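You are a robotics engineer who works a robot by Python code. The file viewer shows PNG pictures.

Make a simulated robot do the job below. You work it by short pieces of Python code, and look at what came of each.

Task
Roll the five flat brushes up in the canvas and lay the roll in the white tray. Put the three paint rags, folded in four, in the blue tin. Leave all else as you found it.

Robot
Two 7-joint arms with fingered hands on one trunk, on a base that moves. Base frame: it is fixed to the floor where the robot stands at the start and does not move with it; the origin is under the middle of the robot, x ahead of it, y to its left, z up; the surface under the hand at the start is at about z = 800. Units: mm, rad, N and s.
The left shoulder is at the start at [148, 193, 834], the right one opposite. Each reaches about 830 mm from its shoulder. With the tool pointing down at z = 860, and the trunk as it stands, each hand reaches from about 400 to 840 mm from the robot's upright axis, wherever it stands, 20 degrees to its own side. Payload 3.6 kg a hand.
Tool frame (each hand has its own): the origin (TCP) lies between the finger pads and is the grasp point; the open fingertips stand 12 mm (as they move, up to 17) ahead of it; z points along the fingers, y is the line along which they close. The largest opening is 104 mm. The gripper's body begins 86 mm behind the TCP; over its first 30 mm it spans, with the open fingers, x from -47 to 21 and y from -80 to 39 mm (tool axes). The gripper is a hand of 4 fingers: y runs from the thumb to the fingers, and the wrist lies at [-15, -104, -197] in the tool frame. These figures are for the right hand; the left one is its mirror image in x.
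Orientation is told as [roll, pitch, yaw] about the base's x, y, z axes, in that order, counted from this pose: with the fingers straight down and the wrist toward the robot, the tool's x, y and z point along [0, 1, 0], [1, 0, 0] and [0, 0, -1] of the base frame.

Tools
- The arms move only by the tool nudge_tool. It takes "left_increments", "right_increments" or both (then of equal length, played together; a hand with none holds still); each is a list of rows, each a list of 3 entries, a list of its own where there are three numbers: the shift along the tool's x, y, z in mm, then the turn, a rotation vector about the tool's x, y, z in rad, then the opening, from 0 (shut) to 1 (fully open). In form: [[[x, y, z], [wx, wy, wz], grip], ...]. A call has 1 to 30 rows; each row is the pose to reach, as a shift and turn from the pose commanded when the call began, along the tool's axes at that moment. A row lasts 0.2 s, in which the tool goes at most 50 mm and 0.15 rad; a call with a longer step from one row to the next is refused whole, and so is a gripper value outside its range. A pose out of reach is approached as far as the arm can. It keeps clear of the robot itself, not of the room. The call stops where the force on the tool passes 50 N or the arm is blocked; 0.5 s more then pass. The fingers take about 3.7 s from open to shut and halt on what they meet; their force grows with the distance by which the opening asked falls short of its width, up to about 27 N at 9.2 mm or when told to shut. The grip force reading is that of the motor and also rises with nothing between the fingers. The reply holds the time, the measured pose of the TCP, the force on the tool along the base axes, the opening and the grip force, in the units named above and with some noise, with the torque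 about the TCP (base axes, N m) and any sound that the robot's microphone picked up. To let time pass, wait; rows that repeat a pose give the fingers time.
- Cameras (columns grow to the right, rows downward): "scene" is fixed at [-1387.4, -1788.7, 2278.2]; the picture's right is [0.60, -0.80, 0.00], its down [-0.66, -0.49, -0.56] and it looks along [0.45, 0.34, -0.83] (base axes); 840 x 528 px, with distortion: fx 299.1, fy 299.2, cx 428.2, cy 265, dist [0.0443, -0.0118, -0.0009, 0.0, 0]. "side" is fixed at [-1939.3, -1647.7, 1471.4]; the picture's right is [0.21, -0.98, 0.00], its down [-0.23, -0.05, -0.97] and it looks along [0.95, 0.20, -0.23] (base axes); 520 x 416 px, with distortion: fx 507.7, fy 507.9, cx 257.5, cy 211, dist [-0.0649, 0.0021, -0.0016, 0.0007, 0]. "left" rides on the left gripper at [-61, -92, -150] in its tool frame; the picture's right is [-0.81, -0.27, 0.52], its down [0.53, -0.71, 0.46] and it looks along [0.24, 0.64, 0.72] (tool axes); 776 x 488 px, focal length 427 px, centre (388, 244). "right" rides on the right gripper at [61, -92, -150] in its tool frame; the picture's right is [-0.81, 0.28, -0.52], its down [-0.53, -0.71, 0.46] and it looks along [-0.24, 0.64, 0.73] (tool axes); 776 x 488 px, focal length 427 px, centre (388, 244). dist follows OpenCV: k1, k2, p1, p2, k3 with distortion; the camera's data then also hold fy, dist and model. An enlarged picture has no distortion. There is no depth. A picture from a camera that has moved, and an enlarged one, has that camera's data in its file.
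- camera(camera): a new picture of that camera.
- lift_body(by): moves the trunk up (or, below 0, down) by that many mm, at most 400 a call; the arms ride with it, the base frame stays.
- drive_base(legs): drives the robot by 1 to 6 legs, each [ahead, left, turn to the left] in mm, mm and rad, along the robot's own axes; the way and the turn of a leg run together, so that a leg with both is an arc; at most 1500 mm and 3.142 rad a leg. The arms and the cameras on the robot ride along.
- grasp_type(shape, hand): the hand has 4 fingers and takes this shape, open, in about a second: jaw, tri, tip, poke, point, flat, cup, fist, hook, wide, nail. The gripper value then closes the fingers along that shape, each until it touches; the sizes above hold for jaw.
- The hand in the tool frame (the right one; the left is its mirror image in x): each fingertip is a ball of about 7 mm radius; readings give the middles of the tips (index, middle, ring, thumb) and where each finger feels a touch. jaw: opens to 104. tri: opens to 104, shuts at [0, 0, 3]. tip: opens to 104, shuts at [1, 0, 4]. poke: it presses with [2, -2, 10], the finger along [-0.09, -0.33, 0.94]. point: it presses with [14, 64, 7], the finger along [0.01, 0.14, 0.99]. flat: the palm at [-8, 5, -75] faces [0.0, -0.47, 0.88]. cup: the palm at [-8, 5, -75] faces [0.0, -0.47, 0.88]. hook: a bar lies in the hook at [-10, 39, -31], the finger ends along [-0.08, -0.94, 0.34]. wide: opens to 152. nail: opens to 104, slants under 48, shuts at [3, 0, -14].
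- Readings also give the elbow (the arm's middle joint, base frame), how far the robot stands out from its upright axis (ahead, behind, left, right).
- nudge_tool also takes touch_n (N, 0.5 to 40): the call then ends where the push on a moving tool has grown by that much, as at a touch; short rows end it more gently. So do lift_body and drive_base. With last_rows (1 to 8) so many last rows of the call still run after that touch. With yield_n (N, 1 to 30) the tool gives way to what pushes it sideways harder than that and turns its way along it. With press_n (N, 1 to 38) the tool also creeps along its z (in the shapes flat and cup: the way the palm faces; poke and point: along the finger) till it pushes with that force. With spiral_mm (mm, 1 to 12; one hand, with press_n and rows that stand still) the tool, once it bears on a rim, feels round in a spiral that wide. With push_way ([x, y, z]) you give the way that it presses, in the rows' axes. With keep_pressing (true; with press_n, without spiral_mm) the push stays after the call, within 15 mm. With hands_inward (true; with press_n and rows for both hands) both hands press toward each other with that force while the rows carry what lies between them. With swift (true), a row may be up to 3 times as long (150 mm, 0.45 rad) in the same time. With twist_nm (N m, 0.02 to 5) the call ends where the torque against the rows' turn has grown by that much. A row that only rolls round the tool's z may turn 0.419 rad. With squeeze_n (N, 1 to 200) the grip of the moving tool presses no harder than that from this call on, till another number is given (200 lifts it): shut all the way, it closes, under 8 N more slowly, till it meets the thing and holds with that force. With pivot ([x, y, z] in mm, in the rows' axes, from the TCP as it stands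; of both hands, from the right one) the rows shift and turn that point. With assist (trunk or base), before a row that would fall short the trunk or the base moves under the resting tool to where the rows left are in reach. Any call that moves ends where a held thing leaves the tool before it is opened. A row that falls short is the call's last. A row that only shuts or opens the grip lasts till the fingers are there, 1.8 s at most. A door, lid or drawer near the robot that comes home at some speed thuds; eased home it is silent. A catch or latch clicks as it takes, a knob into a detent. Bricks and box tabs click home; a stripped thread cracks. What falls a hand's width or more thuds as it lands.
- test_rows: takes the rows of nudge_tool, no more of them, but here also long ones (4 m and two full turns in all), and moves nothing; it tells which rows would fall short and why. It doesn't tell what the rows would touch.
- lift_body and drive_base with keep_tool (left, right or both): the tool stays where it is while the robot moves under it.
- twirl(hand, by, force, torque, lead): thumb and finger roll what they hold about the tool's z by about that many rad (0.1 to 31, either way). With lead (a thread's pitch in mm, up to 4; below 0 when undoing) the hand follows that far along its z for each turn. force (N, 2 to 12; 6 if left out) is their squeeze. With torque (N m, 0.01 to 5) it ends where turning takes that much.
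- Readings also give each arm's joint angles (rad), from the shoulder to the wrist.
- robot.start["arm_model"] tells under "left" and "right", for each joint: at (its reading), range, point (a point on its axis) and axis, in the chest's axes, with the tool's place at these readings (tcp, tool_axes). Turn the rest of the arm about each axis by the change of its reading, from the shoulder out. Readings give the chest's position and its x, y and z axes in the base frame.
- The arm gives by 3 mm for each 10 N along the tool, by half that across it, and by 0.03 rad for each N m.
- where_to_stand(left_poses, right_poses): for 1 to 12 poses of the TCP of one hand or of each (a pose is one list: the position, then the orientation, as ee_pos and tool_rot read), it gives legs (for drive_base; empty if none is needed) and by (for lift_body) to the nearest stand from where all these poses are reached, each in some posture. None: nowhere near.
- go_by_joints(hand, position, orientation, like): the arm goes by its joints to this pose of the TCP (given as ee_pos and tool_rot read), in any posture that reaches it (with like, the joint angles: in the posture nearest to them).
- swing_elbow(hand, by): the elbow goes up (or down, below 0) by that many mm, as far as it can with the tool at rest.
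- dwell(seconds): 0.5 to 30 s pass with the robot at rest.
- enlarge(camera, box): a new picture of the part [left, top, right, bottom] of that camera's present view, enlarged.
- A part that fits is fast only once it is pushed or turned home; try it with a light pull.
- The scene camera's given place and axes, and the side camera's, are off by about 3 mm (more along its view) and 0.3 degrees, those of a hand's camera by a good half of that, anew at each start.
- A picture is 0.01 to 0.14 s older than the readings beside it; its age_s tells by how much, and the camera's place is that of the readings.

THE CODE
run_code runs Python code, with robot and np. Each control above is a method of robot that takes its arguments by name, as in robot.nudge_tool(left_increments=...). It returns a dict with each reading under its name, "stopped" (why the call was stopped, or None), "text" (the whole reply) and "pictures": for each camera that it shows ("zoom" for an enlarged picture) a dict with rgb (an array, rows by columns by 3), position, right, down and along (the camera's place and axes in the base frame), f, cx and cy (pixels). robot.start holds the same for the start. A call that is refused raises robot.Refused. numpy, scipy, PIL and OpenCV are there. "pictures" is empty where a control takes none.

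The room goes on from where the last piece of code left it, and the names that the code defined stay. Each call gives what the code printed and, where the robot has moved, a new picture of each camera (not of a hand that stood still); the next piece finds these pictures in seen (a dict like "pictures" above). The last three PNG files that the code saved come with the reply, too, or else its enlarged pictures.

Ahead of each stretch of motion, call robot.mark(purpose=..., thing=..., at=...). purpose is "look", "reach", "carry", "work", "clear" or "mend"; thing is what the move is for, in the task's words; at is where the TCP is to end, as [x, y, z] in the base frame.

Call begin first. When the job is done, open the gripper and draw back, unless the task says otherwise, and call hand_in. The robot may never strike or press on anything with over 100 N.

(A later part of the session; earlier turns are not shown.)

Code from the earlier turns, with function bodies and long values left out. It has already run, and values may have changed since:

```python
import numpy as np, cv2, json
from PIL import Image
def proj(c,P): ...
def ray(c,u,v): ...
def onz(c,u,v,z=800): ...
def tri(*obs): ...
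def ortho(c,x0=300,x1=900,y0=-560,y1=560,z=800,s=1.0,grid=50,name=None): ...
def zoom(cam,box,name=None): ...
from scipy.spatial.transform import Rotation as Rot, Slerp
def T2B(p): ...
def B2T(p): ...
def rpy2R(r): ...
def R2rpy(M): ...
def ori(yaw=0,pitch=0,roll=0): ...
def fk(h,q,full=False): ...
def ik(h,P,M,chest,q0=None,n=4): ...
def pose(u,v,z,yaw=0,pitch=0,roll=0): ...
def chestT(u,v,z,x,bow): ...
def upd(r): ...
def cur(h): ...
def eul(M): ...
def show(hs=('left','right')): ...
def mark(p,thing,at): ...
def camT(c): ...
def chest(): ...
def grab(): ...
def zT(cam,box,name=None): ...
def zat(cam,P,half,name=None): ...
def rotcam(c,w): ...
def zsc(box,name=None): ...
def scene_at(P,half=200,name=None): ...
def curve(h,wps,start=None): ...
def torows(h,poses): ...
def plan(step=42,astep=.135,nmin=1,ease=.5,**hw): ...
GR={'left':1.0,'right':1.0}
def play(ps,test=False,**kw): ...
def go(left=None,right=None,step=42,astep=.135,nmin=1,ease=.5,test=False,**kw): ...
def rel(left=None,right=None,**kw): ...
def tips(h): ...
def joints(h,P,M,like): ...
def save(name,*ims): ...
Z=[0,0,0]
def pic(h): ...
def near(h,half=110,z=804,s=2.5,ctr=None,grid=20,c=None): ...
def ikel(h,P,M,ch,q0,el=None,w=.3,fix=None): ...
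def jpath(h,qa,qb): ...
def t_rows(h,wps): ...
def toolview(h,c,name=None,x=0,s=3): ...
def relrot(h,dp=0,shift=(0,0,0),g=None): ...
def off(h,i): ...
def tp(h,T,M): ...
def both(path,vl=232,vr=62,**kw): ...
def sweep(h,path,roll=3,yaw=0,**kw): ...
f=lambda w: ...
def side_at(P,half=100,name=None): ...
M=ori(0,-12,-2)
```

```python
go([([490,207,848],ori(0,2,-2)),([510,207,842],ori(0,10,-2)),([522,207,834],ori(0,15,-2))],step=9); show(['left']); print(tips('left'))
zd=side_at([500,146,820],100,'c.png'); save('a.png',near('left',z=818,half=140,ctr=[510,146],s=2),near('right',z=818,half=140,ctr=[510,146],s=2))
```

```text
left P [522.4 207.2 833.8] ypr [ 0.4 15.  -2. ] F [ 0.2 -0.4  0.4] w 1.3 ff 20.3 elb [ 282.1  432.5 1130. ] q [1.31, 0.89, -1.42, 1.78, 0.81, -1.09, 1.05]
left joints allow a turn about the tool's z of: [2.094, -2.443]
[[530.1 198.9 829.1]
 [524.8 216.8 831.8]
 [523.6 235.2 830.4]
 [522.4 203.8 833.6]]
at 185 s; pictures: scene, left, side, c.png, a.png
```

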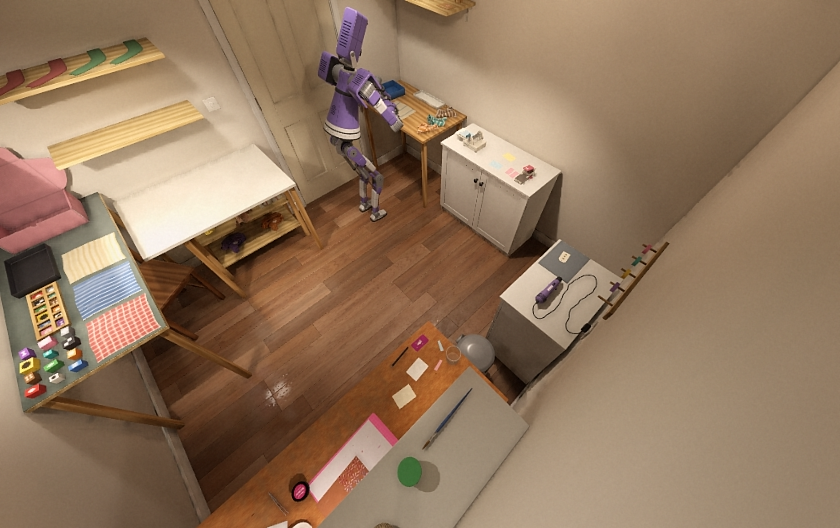

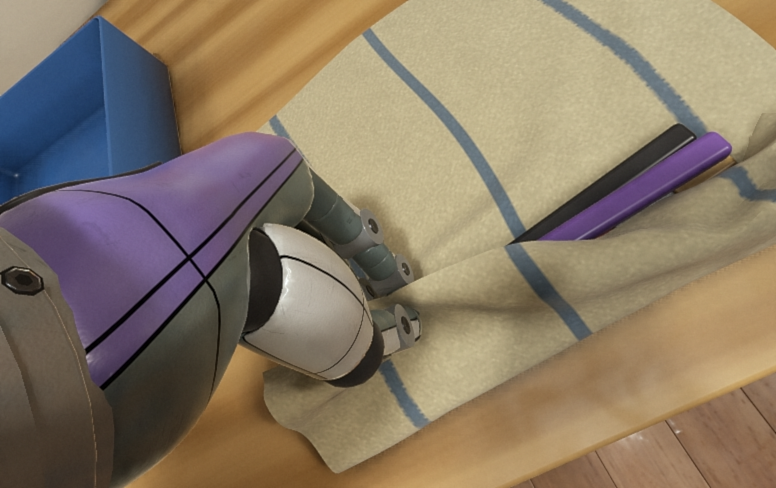

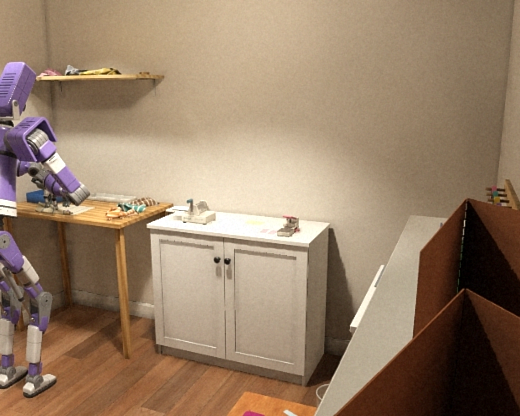

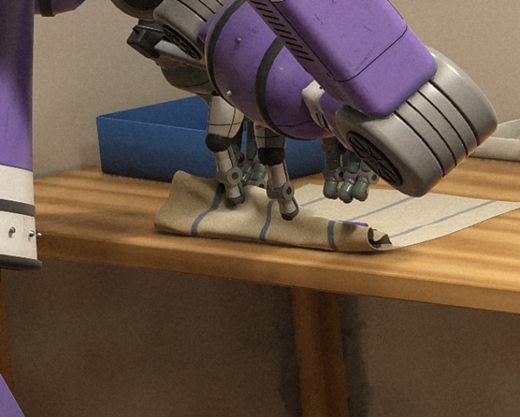

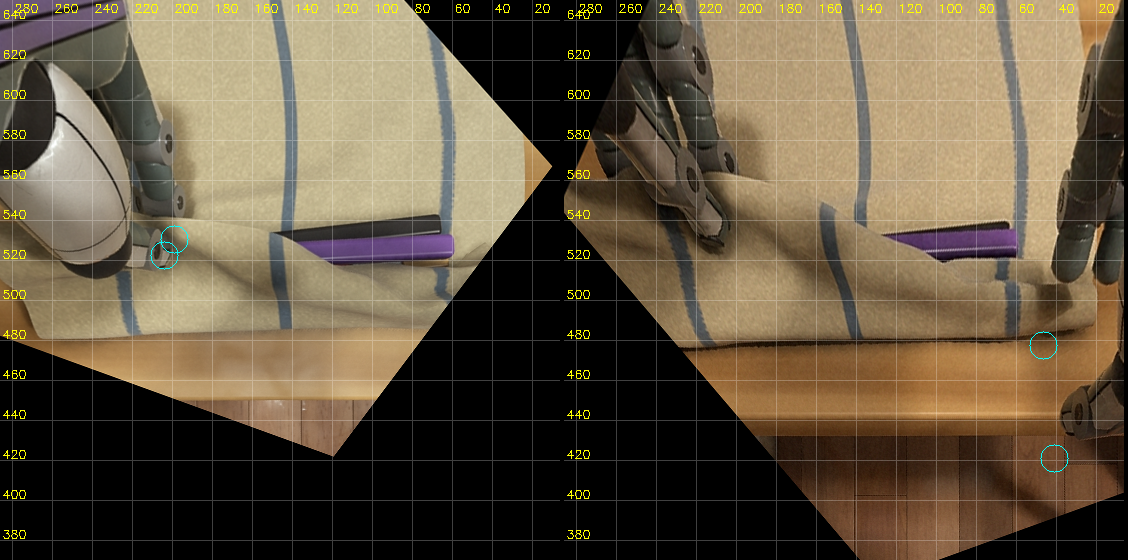

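```python
go([([536,207,833],ori(0,15,-2))],step=5); show(['left']); print(tips('left'))
zd=side_at([500,146,820],100,'c.png'); save('a.png',near('left',z=818,half=140,ctr=[510,146],s=2),near('right',z=818,half=140,ctr=[510,146],s=2))
```

```text
left P [535.9 206.7 833.1] ypr [-0.4 15.  -2. ] F [-0.3  0.   0.2] w 1.3 ff 19.6 elb [ 288.5  425.5 1129. ] q [1.32, 0.87, -1.41, 1.73, 0.83, -1.08, 1.0]
left joints allow a turn about the tool's z of: [1.92, -2.269]
[[543.4 198.3 828.4]
 [538.4 216.2 831.1]
 [537.4 234.7 829.7]
 [535.8 203.3 832.9]]
at 187 s; pictures: scene, left, side, c.png, a.png
```

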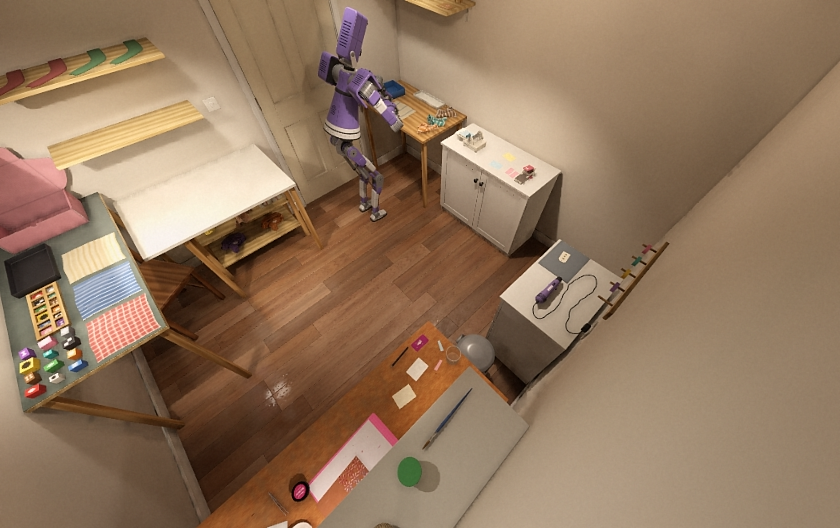

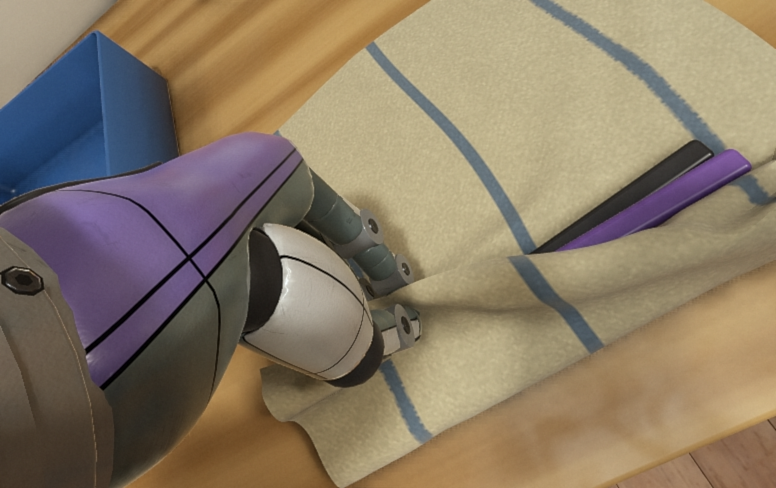

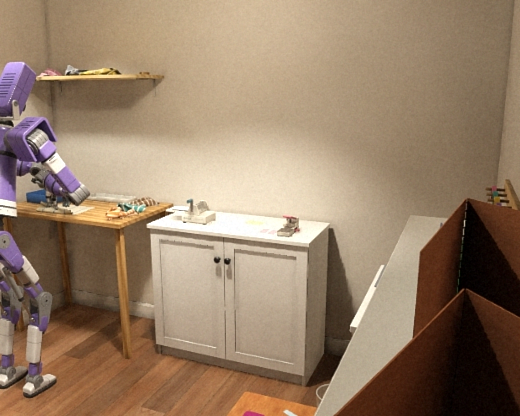

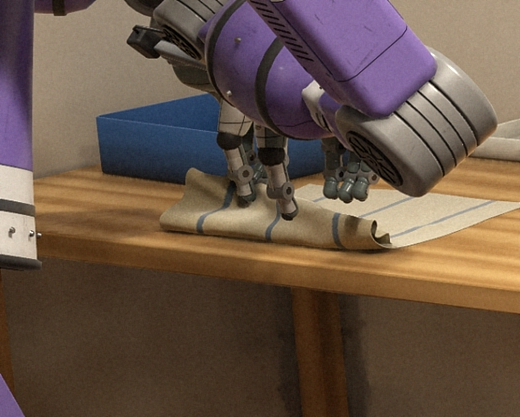

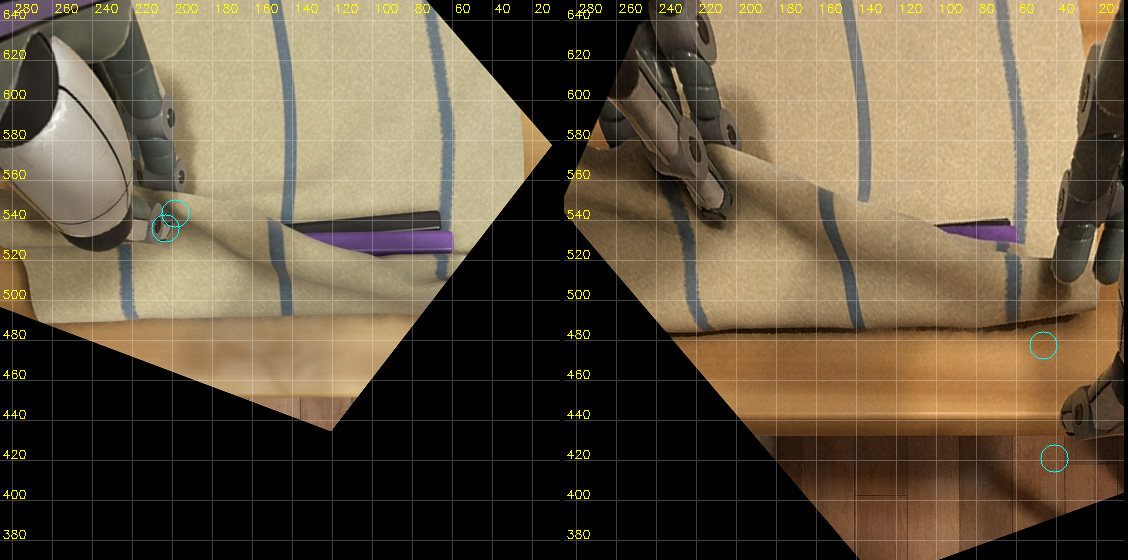

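```python
go([([548,208,833],ori(0,15,-2))],step=5); show(['left'])
zd=side_at([500,146,820],100,'c.png'); save('a.png',near('left',z=818,half=140,ctr=[510,146],s=2),near('right',z=818,half=140,ctr=[510,146],s=2))
```

```text
left P [548.3 208.3 832.8] ypr [ 0.2 15.  -2. ] F [-0.2 -0.3  0.4] w 1.3 ff 19.8 elb [ 294.5  420.5 1128. ] q [1.33, 0.84, -1.41, 1.67, 0.85, -1.08, 0.98]
left joints allow a turn about the tool's z of: [1.745, -2.094]
at 188 s; pictures: scene, left, side, c.png, a.png
```

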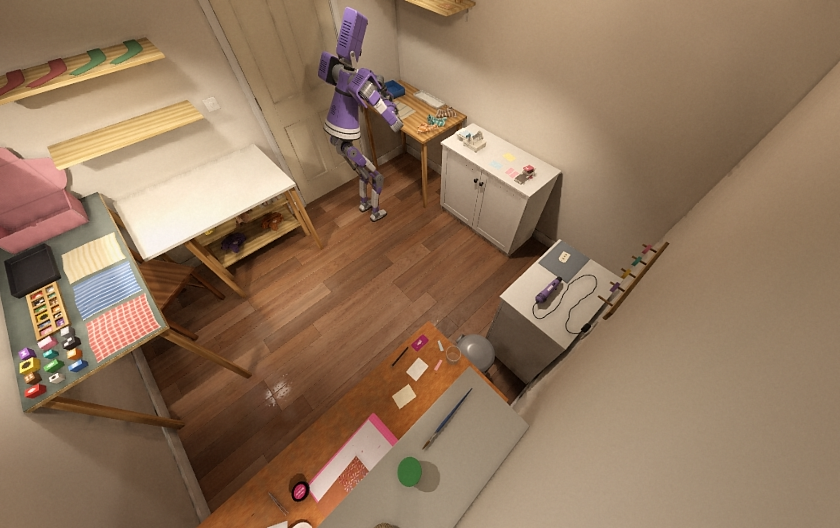

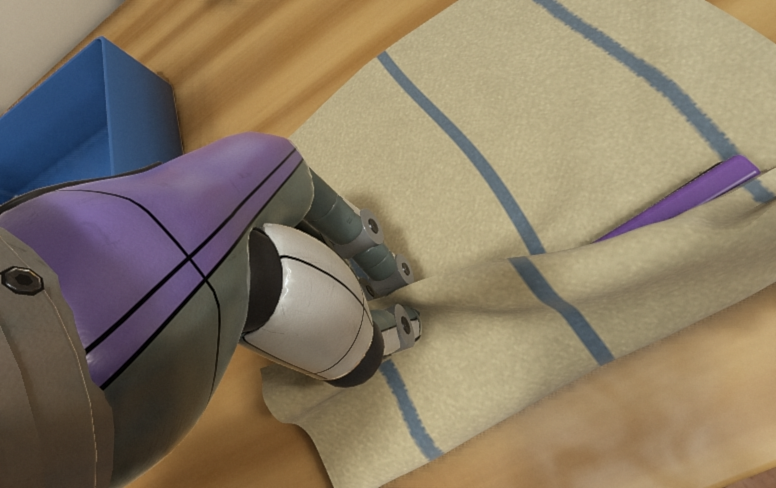

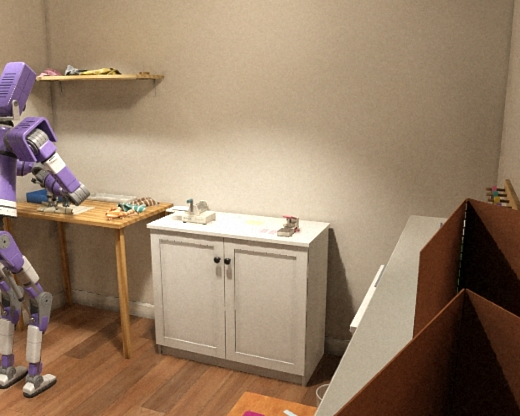

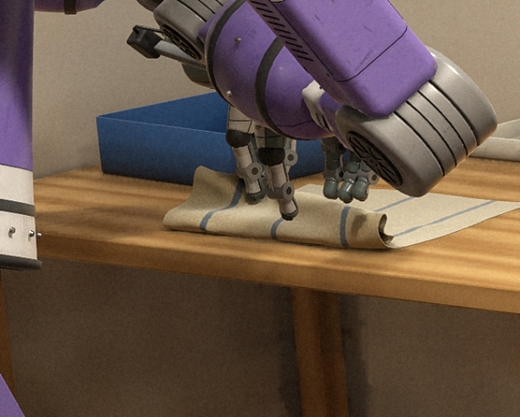

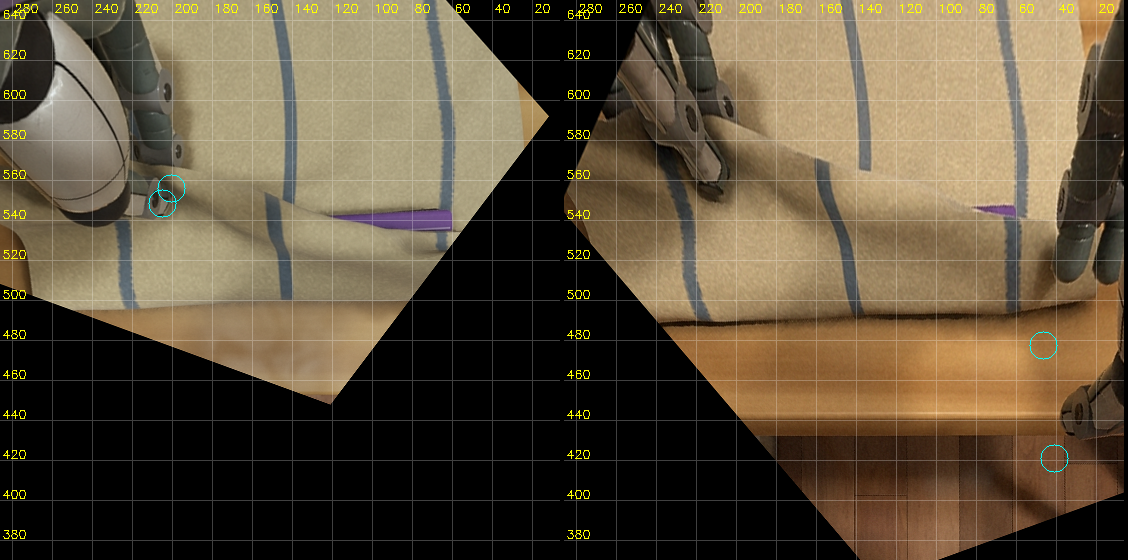

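```python
mark('clear','canvas',[525,205,850])
go([([553,208,830],ori(0,12,-2),.1),([562,208,829],ori(0,8,-2),.28),([562,208,831],ori(0,6,-2),.32)],step=4,nmin=7)
go([([552,208,850],ori(0,2,-3),.45),([524,208,852],ori(0,0,-6),.6)],step=12,nmin=7); show(['left'])
zd=side_at([500,146,820],100,'c.png'); save('a.png',near('left',z=815,half=140,ctr=[520,146],s=2),near('right',z=815,half=140,ctr=[520,146],s=2)); scene_at([520,100,805],60,'b.png'); None
```

```text
left P [523.4 208.1 852.5] ypr [ 0.1  0.1 -5.9] F [-0.2 -0.1  0.4] w 62.4 ff 0.1 elb [ 244.9  458.3 1131. ] q [1.2, 1.02, -1.38, 1.98, 0.47, -0.95, 1.27]
left joints allow a turn about the tool's z of: [0.524, -2.269]
at 192 s; pictures: scene, left, side, c.png, a.png, b.png
```

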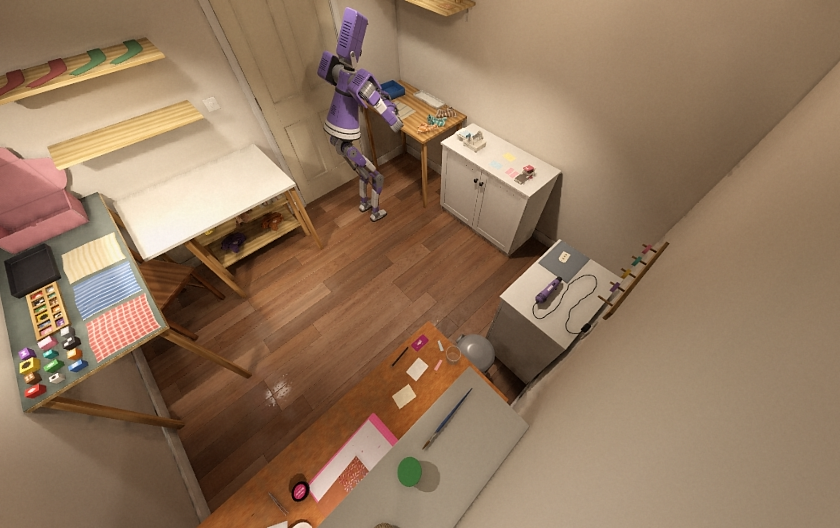

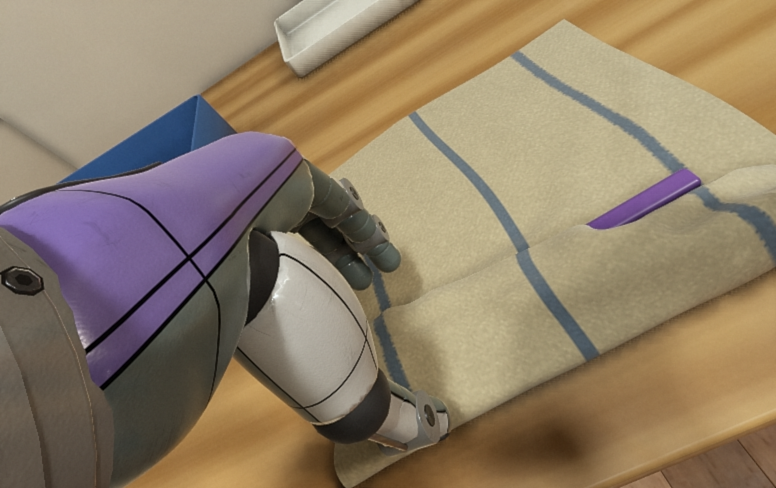

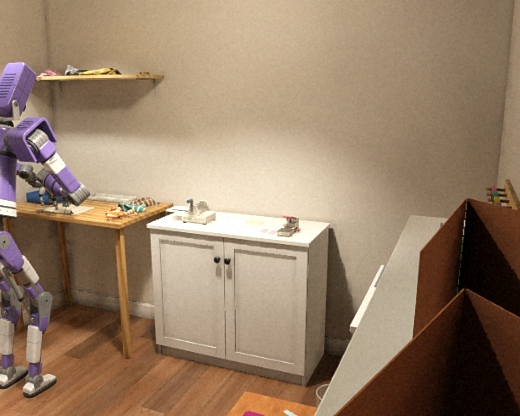

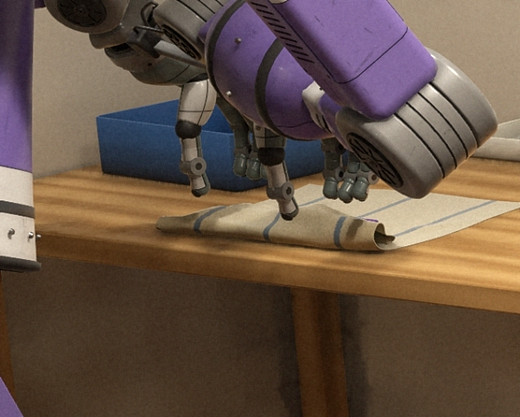

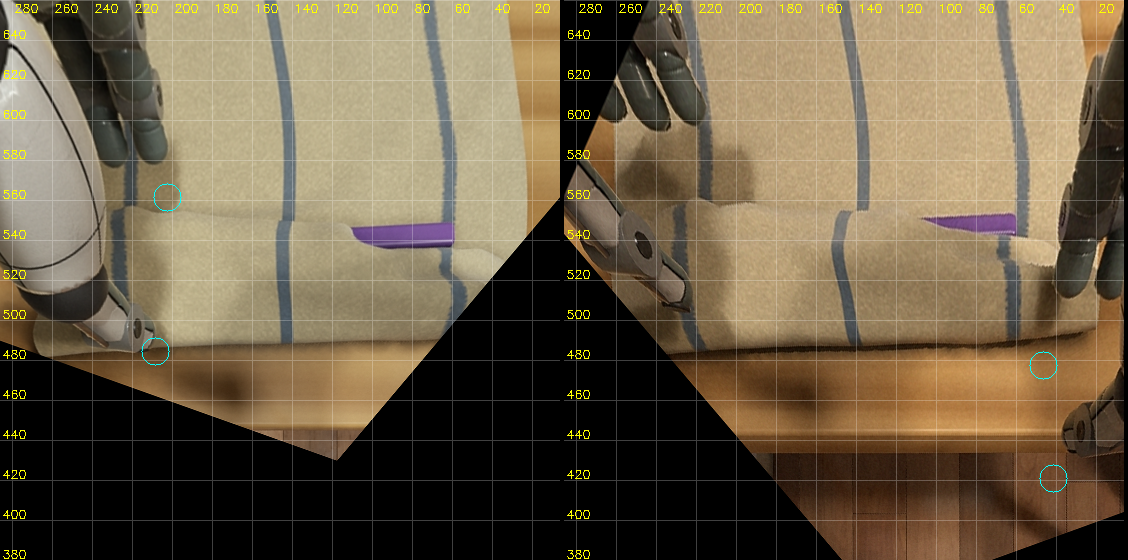

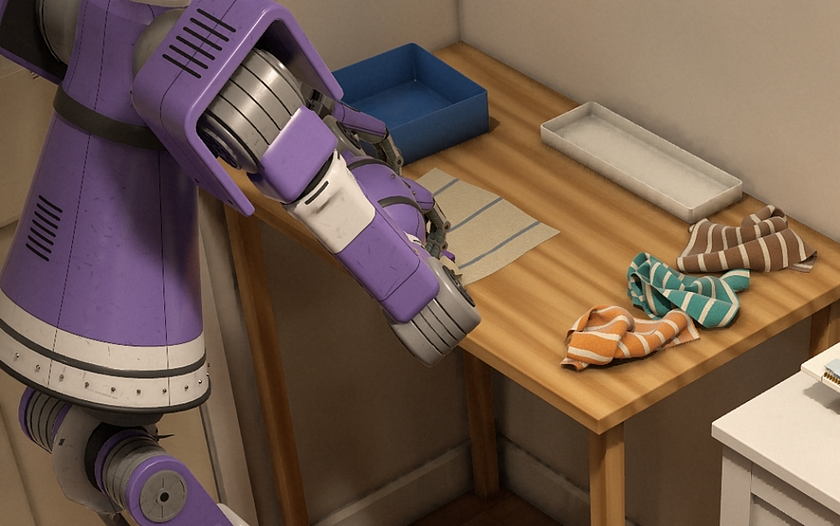

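```python
mark('reach','canvas',[520,146,813])
upd(robot.drive_base(legs=[[130,0,0]],keep_tool='both')); ch=chest(); print(ch[0])
LE=8
def oL(p): return ori(0,p,-LE)
def oR(p): return ori(0,p,LE)
wl=[([522,207,845],oL(-3),.72),([521,207,828],oL(-3),.72)]
wr=[([500,70,862],oR(-4),.68),([520,81,845],oR(-3),.72),([520,81,828],oR(-3),.72)]
go(wl,wr,nmin=8); show(); print(tips('left'),tips('right'))
save('a.png',near('left',z=810,half=110,ctr=[520,170],s=2.4),near('right',z=810,half=110,ctr=[520,120],s=2.4))
```

```text
[ 214.5   13.8 1255.8]
left P [520.1 207.5 828.4] ypr [ 0.1 -2.7 -7.9] F [-0.1 -0.1 -0.1] w 76.4 ff 0.1 elb [ 302.  491. 1138.] q [0.89, 1.23, -1.46, 2.32, -0.05, -0.98, 1.64]
right P [519.8  81.1 827.8] ypr [-0.  -3.   8.1] F [ 0.2 -0.1  0. ] w 74.5 ff 0.1 elb [ 354.1 -242.5  967. ] q [0.72, 0.3, -1.32, 2.05, -0.21, -1.57, 1.39]
left joints allow a turn about the tool's z of: [0.873, -1.745] | right joints allow a turn about the tool's z of: [0.873, -1.745]
[[564.8 202.1 827.6]
 [563.5 218.4 825.8]
 [565.3 234.9 825.5]
 [475.3 206.7 823.6]] [[564.   88.2 826.5]
 [564.1  70.8 824.8]
 [565.1  54.6 825.6]
 [473.8  82.5 822.5]]
at 197 s; pictures: scene, right, left, side, a.png
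```

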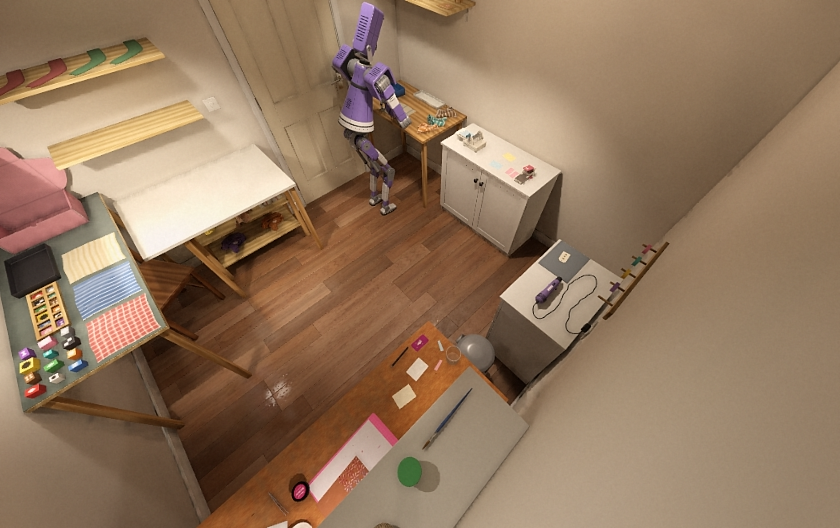

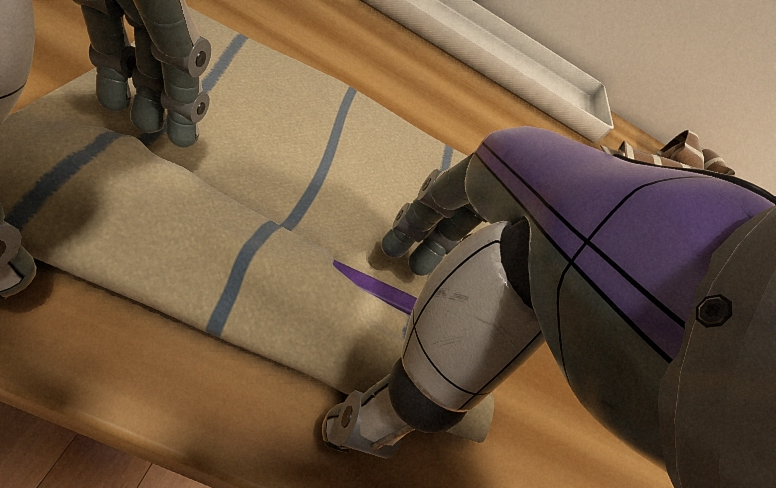

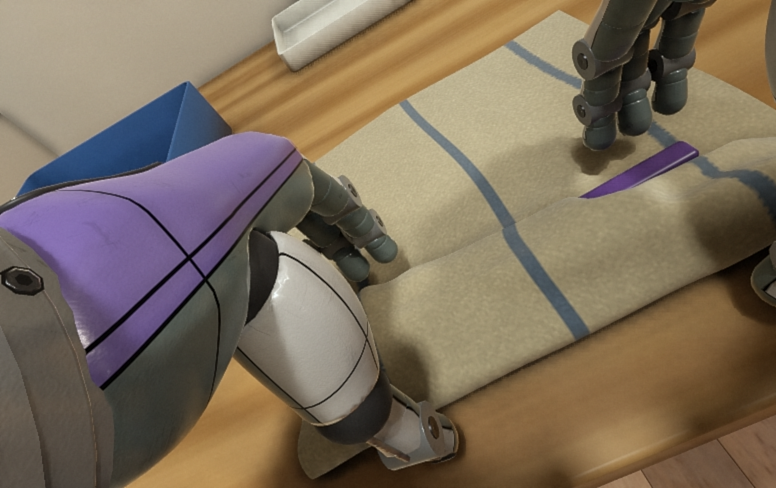

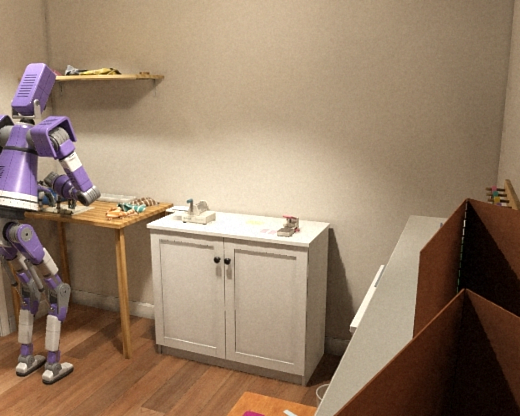

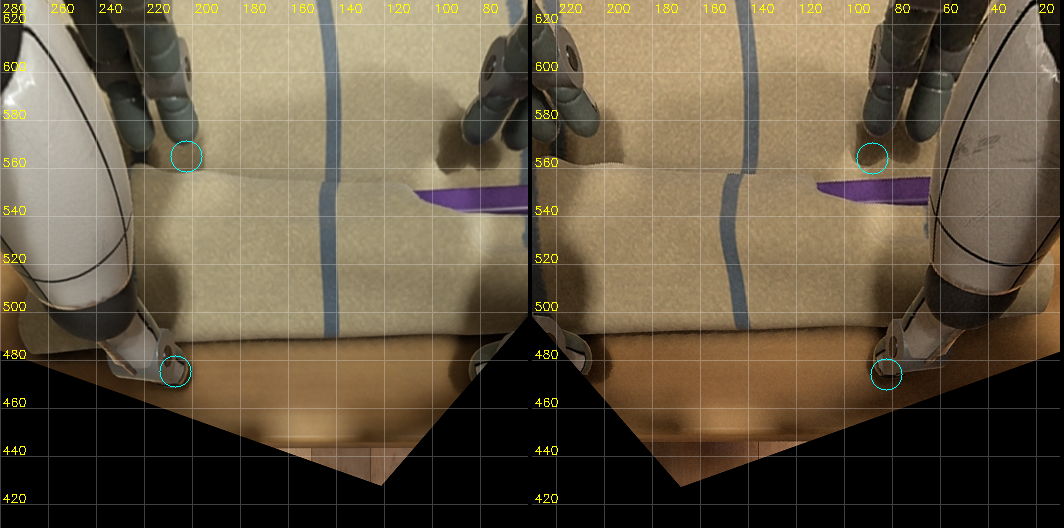

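```python
go([([520,207,813.3],oL(-2))],[([520,81,813.6],oR(-2))],step=7,touch_n=2); show(); 
rel([(Z,0)]*2,[(Z,0)]*2,squeeze_n=8); show(); print(tips('left'),tips('right'))
side_at([500,146,820],100,'c.png'); None
```

```text
STOP: stopped in row 3 (left hand): the force on the tool changed by as much as was asked; the commanded pose now lies on the row's line, as far along as the tool got
STOPPED stopped in row 3 (left hand): the force on the tool changed by as much as was asked; the commanded pose now lies on the row's line, as far along as the tool got
left P [520.7 206.8 813.8] ypr [ 0.1 -2.6 -7.9] F [-0.1 -0.2  0.6] w 76.4 ff 0.0 elb [ 303.7  487.2 1129. ] q [0.87, 1.2, -1.46, 2.27, -0.08, -0.96, 1.65]
right P [519.4  80.6 814.2] ypr [ 0.  -1.9  7.7] F [ 0.3  0.1 -0.1] w 74.5 ff 0.0 elb [ 351.  -242.1  966. ] q [0.71, 0.29, -1.32, 2.01, -0.2, -1.54, 1.39]
left_touch: [-, -, -, [6.5, -50.1, 10.6]] | left joints allow a turn about the tool's z of: [0.873, -1.745] | right joints allow a turn about the tool's z of: [1.047, -1.745] | stopped in row 3 (left hand): the force on the tool changed by as much as was asked; the commanded pose now lies on the row's line, as far along as the tool got
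left P [521.3 206.4 816.4] ypr [-0.2 -2.7 -8.1] F [0.3 1.  7.1] w 25.5 ff 8.0 elb [ 303.8  487.3 1131. ] q [0.87, 1.2, -1.46, 2.28, -0.07, -0.95, 1.65]
right P [520.2  80.4 817. ] ypr [-0.  -2.2  7.8] F [ 0.7 -1.3  5.8] w 27.6 ff 8.0 elb [ 352.  -241.9  967. ] q [0.72, 0.29, -1.32, 2.01, -0.21, -1.54, 1.39]
left_mean force: [0.25, 0.27, 4.07] | left_touch: [[-6.7, 15.2, 9.5], [12.8, 17.0, 10.0], [31.9, 16.4, 7.8], [-0.1, -18.1, 4.7]] | right_mean force: [0.41, -0.77, 3.34] | right_touch: [[6.7, 16.0, 10.5], [-11.0, 17.6, 8.2], [-21.3, 9.5, 3.4], [-0.7, -19.7, 4.1]] | left joints allow a turn about the tool's z of: [0.873, -1.745] | right joints allow a turn about the tool's z of: [1.047, -1.745]
[[538.1 199.6 813.9]
 [540.8 218.1 811.5]
 [539.5 234.2 813.6]
 [497.2 205.8 812.5]] [[537.1  87.1 814.3]
 [541.5  69.1 812.7]
 [531.   52.2 813.5]
 [495.1  80.5 813.6]]
at 205 s; pictures: scene, right, left, side, c.png
```

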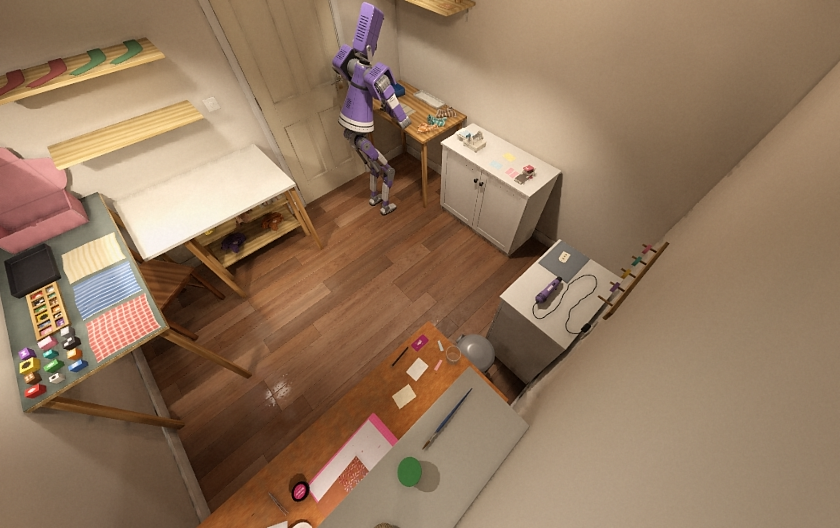

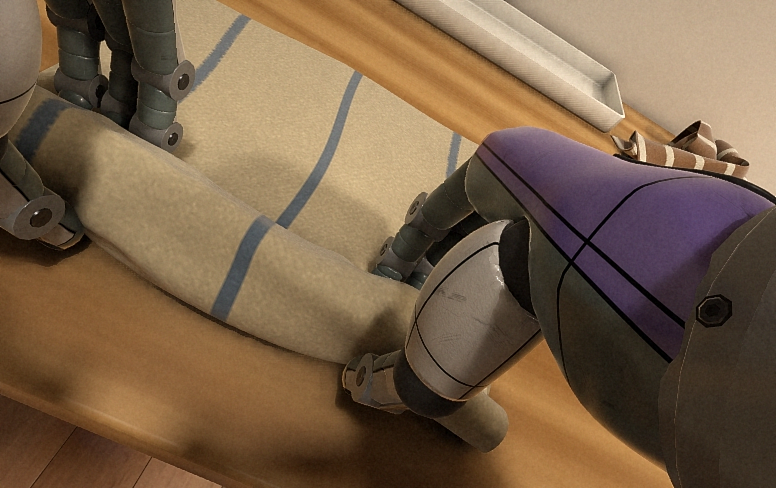

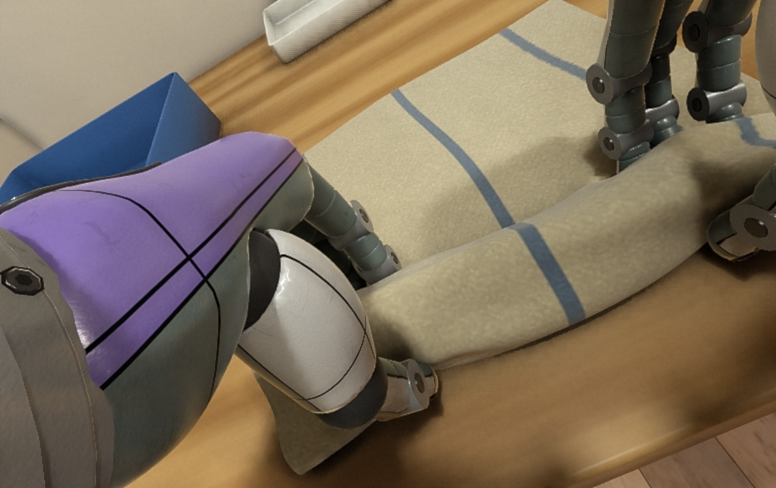

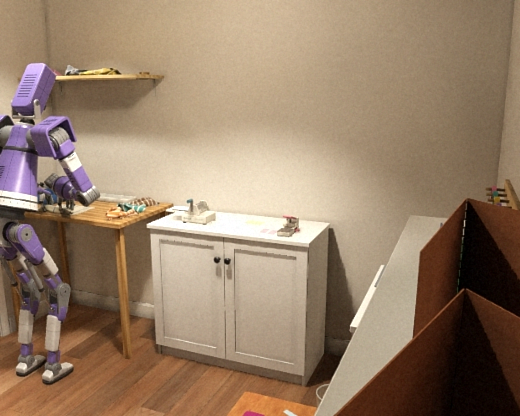

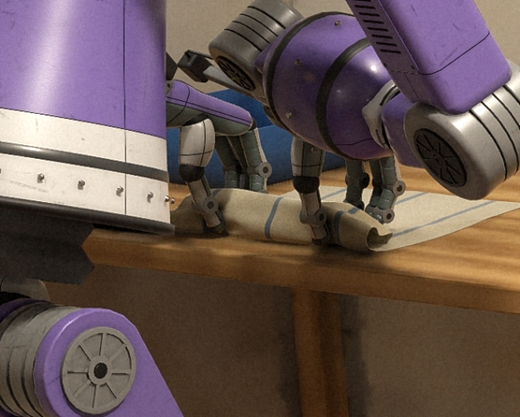

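```python
def Ry(d): return Rot.from_euler('y',d,degrees=True).as_matrix()
def turnposes(h,C,dp,shift=(0,0,0),n=8,g=None,pw=1.0):
    P,M=cur(h); C=np.array([C[0],P[1],C[1]],float); out=[]
    for i in range(1,n+1):
        t=i/n; t=.6*t+.4*t*t*(3-2*t); Rr=Ry(dp*t)
        out.append((C+Rr@(P-C)+np.array(shift,float)*t**pw,Rr@M,GR[h] if g is None else g))
    return out
mark('work','canvas',[530,146,835])
ps={h:turnposes(h,(540,812),52,(4,0,7),n=12) for h in ('left','right')}
r=play(ps,test=True)
if 'every row' in r['text']:
    play(ps); show(); print(tips('left'),tips('right'))
side_at([520,146,820],100,'c.png'); scene_at([520,100,805],60,'b.png'); None
```

```text
12 rows: every row is in reach
left fingertips at the last pose, as now bent (base frame): [[570.0, 100.0, 819.0], [574.0, 117.0, 815.0], [577.0, 133.0, 817.0], [546.0, 110.0, 850.0]]
right fingertips at the last pose, as now bent (base frame): [[551.0, -11.0, 820.0], [548.0, -28.0, 815.0], [540.0, -44.0, 824.0], [523.0, -13.0, 852.0]]
left P [536.1 206.6 834.1] ypr [-0.3 49.8 -8.3] F [ 0.1 -0.7 -0.3] w 13.9 ff 7.8 elb [ 411.2  432.6 1128. ] q [1.3, 0.9, -1.42, 1.7, 1.39, -1.36, 0.86]
right P [535.3  80.3 835.4] ypr [-0.1 49.9  7.8] F [ 0.3 -0.8  0.4] w 10.8 ff 7.9 elb [ 452.2 -200.3 1027. ] q [1.08, 0.15, -1.09, 1.45, 0.96, -1.71, 1.16]
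left_touch: [-, -, -, [-1.6, -14.8, -16.0]] | right_touch: [[8.5, 12.9, -20.9], -, -, -] | left joints allow a turn about the tool's z of: [1.92, -1.92] | right joints allow a turn about the tool's z of: [1.222, -1.92]
[[540.6 200.4 824.1]
 [538.1 217.1 824. ]
 [543.4 234.6 819.5]
 [526.2 206.2 843.8]] [[537.7  85.1 830.8]
 [537.   70.  826.6]
 [537.7  53.  826.9]
 [529.6  82.  841.6]]
at 210 s; pictures: scene, right, left, side, c.png, b.png
```

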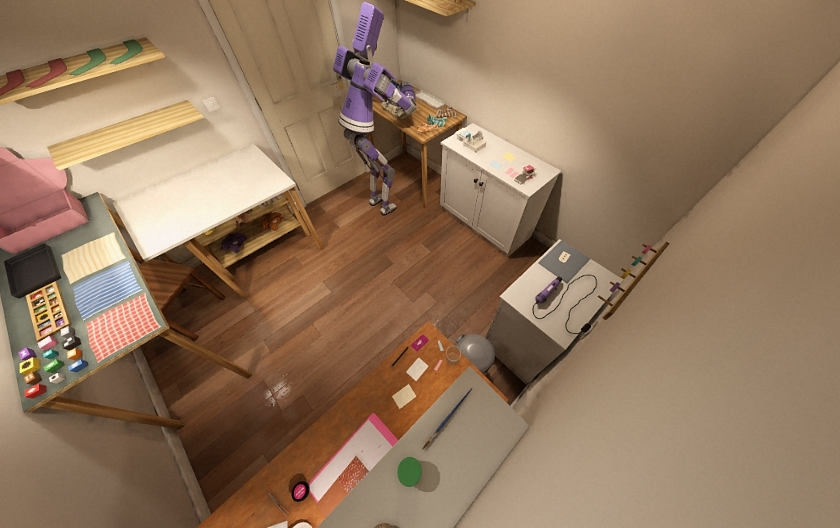

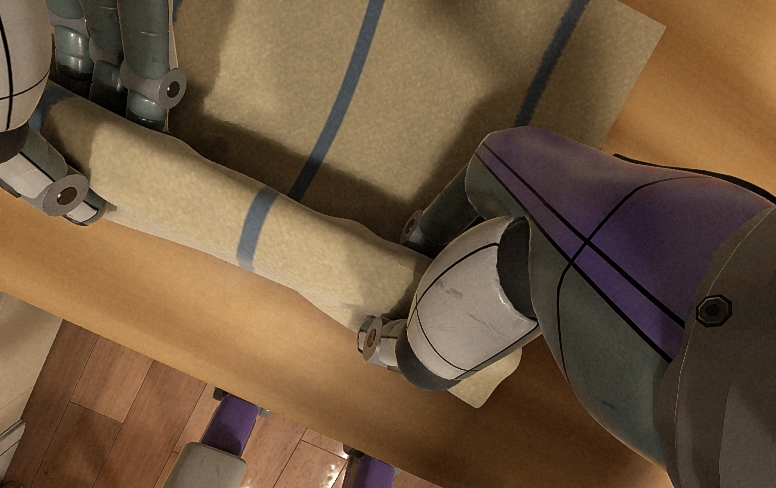

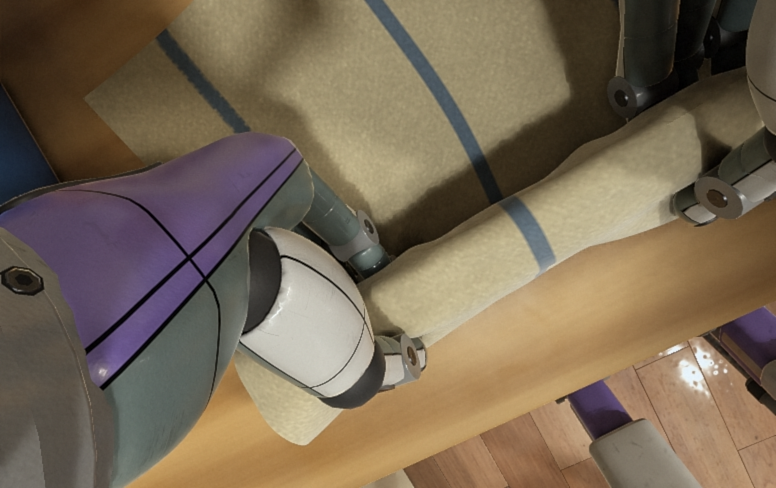

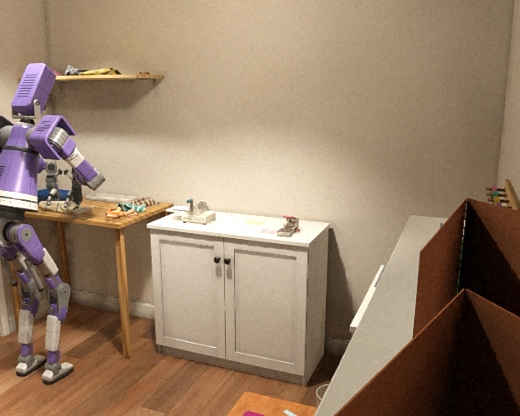

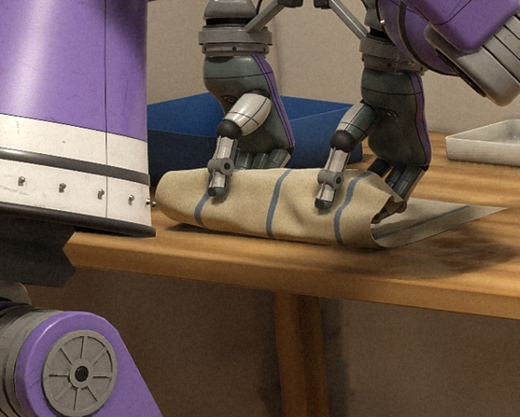

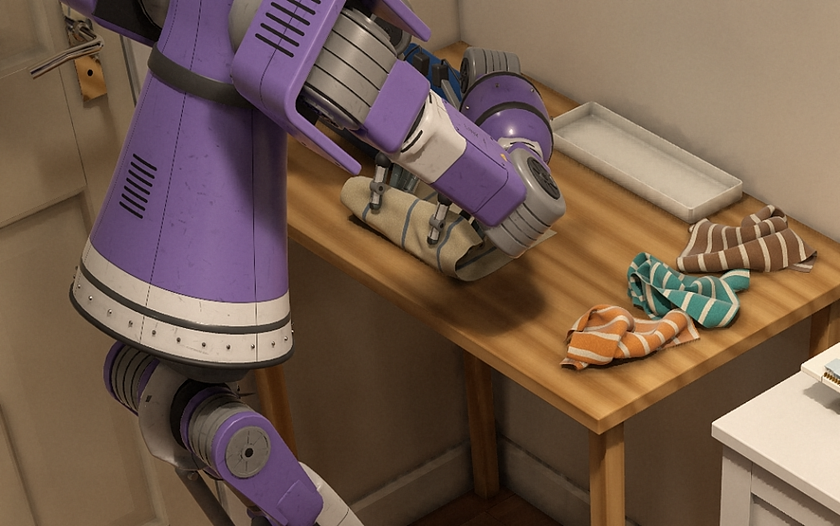

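```python
zoom('side',[55,192,100,222],'a.png'); zc=scene_at([530,40,820],40); 
uv=proj(zc,np.array([530,30,825.]))[0]; x,y=int(uv[0]),int(uv[1])
Image.fromarray(zc['rgb'][y-70:y+70,x-110:x+110]).resize((880,560),Image.LANCZOS).save('b.png')
save('c.png',near('left',z=802,half=150,ctr=[580,146],s=1.8),near('right',z=802,half=150,ctr=[580,146],s=1.8))
```

```text
at 210 s; pictures: a.png, b.png, c.png
```

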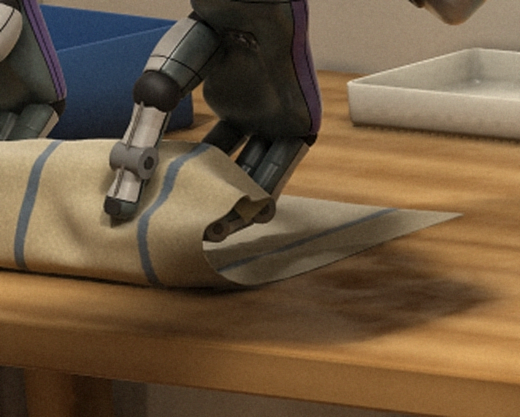

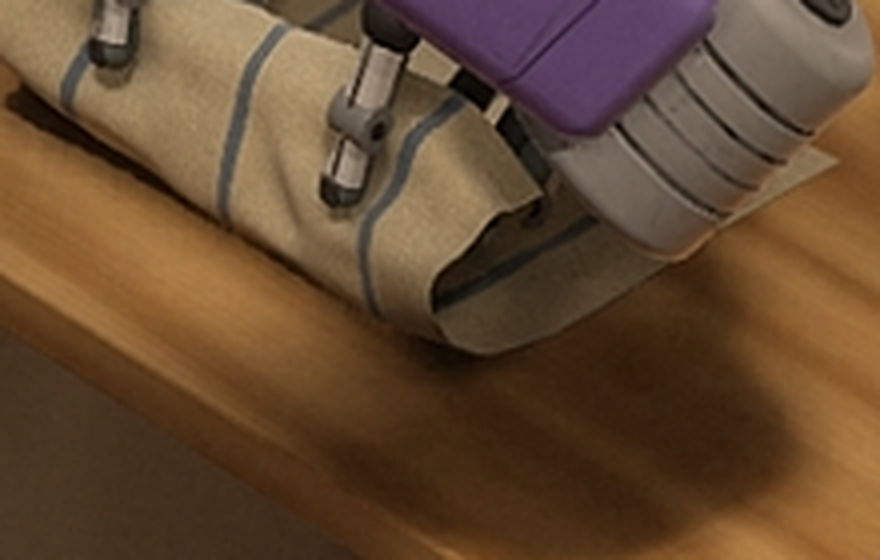

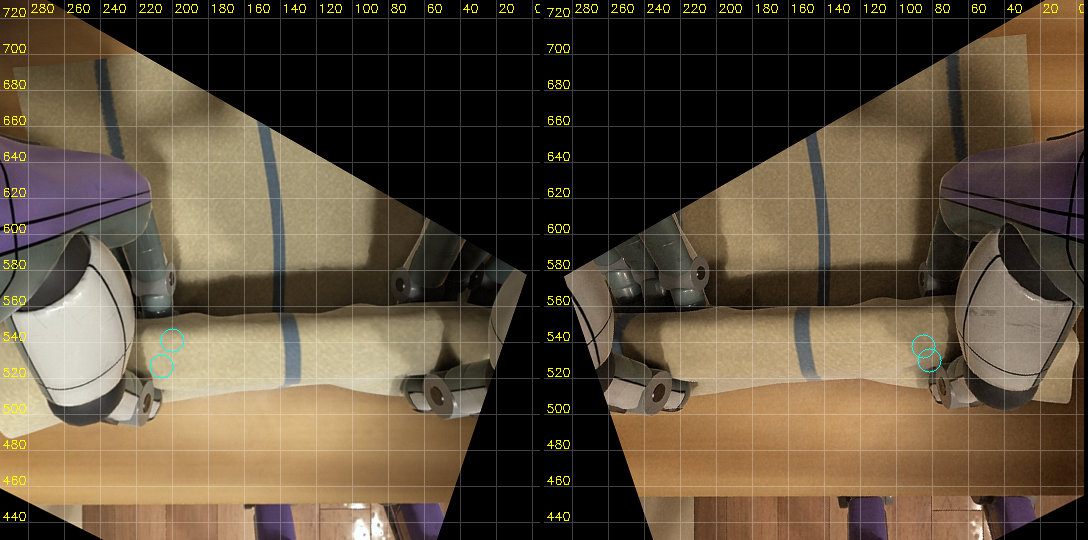

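```python
def crop(c,P,w=110,h=70,k=4,pts=(),gain=1.0):
    uv=proj(c,np.array(P,float))[0]; x,y=int(uv[0]),int(uv[1]); x0,y0=max(x-w,0),max(y-h,0)
    im=c['rgb'][y0:y+h,x0:x+w].astype(float); im=(255*(im/255)**(1/gain)).astype(np.uint8)
    im=cv2.resize(im,None,fx=k,fy=k,interpolation=cv2.INTER_CUBIC)
    for i,p in enumerate(pts):
        q=(proj(c,np.array(p,float))[0]-[x0,y0]+.5)*k
        cv2.circle(im,(int(q[0]),int(q[1])),4,(255,0,0),1); cv2.putText(im,str(i),(int(q[0])+5,int(q[1])),0,.45,(255,0,0),1)
    return im
pts=[(525,62,806),(540,62,806),(555,62,806),(570,62,806)]
zd=side_at([530,40,820],40)
save('a.png',crop(zc,[535,45,820],55,45,5,pts,1.8),crop(zd,[535,45,820],70,57,4,pts,1.8))
```

```text
at 210 s; pictures: a.png
```

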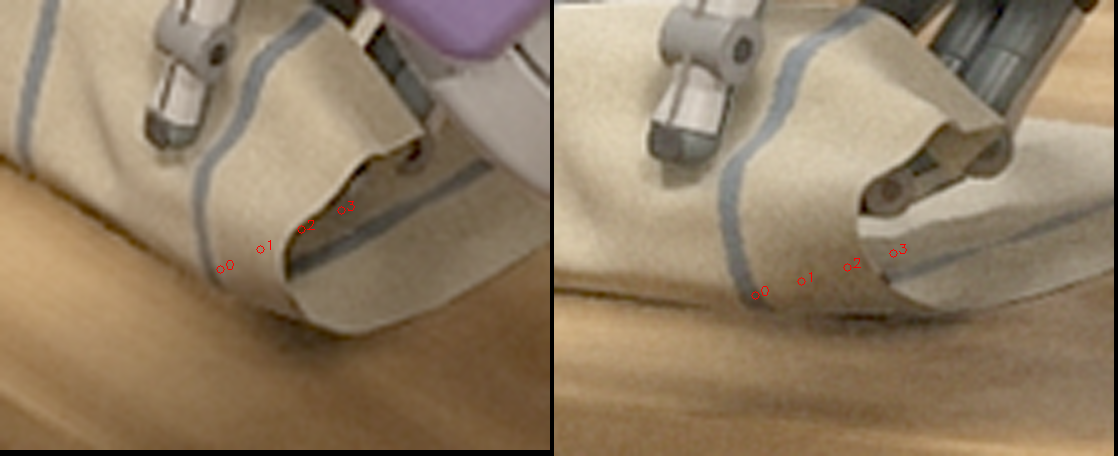

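```python
mark('work','canvas',[498,146,839])
rows=[([-38*t,0,5*t],0) for t in (.12,.35,.65,.88,1)]
rel(rows,rows); show()
zc=scene_at([530,40,820],40); zd=side_at([530,40,820],40)
save('a.png',crop(zc,[520,45,820],55,45,5,pts,1.8),crop(zd,[520,45,820],70,57,4,pts,1.8))
```

```text
left P [497.5 206.8 838.9] ypr [-0.1 49.7 -8.1] F [ 0.4 -0.9 -0.3] w 8.3 ff 8.0 elb [ 390.5  451.2 1134. ] q [1.26, 0.98, -1.43, 1.87, 1.35, -1.35, 0.95]
right P [497.5  80.4 839.9] ypr [-0.1 49.7  7.8] F [ 0.5 -0.4  0.2] w 4.3 ff 8.5 elb [ 448.7 -220.2 1026. ] q [1.07, 0.22, -1.18, 1.62, 1.0, -1.69, 1.31]
left_touch: [[-7.0, 9.5, -2.4], -, -, [-1.4, -14.4, -16.2]] | right_touch: [[6.0, 9.7, -17.6], -, -, -] | left joints allow a turn about the tool's z of: [2.269, -2.443] | right joints allow a turn about the tool's z of: [1.571, -2.269]
at 212 s; pictures: scene, right, left, side, a.png
```

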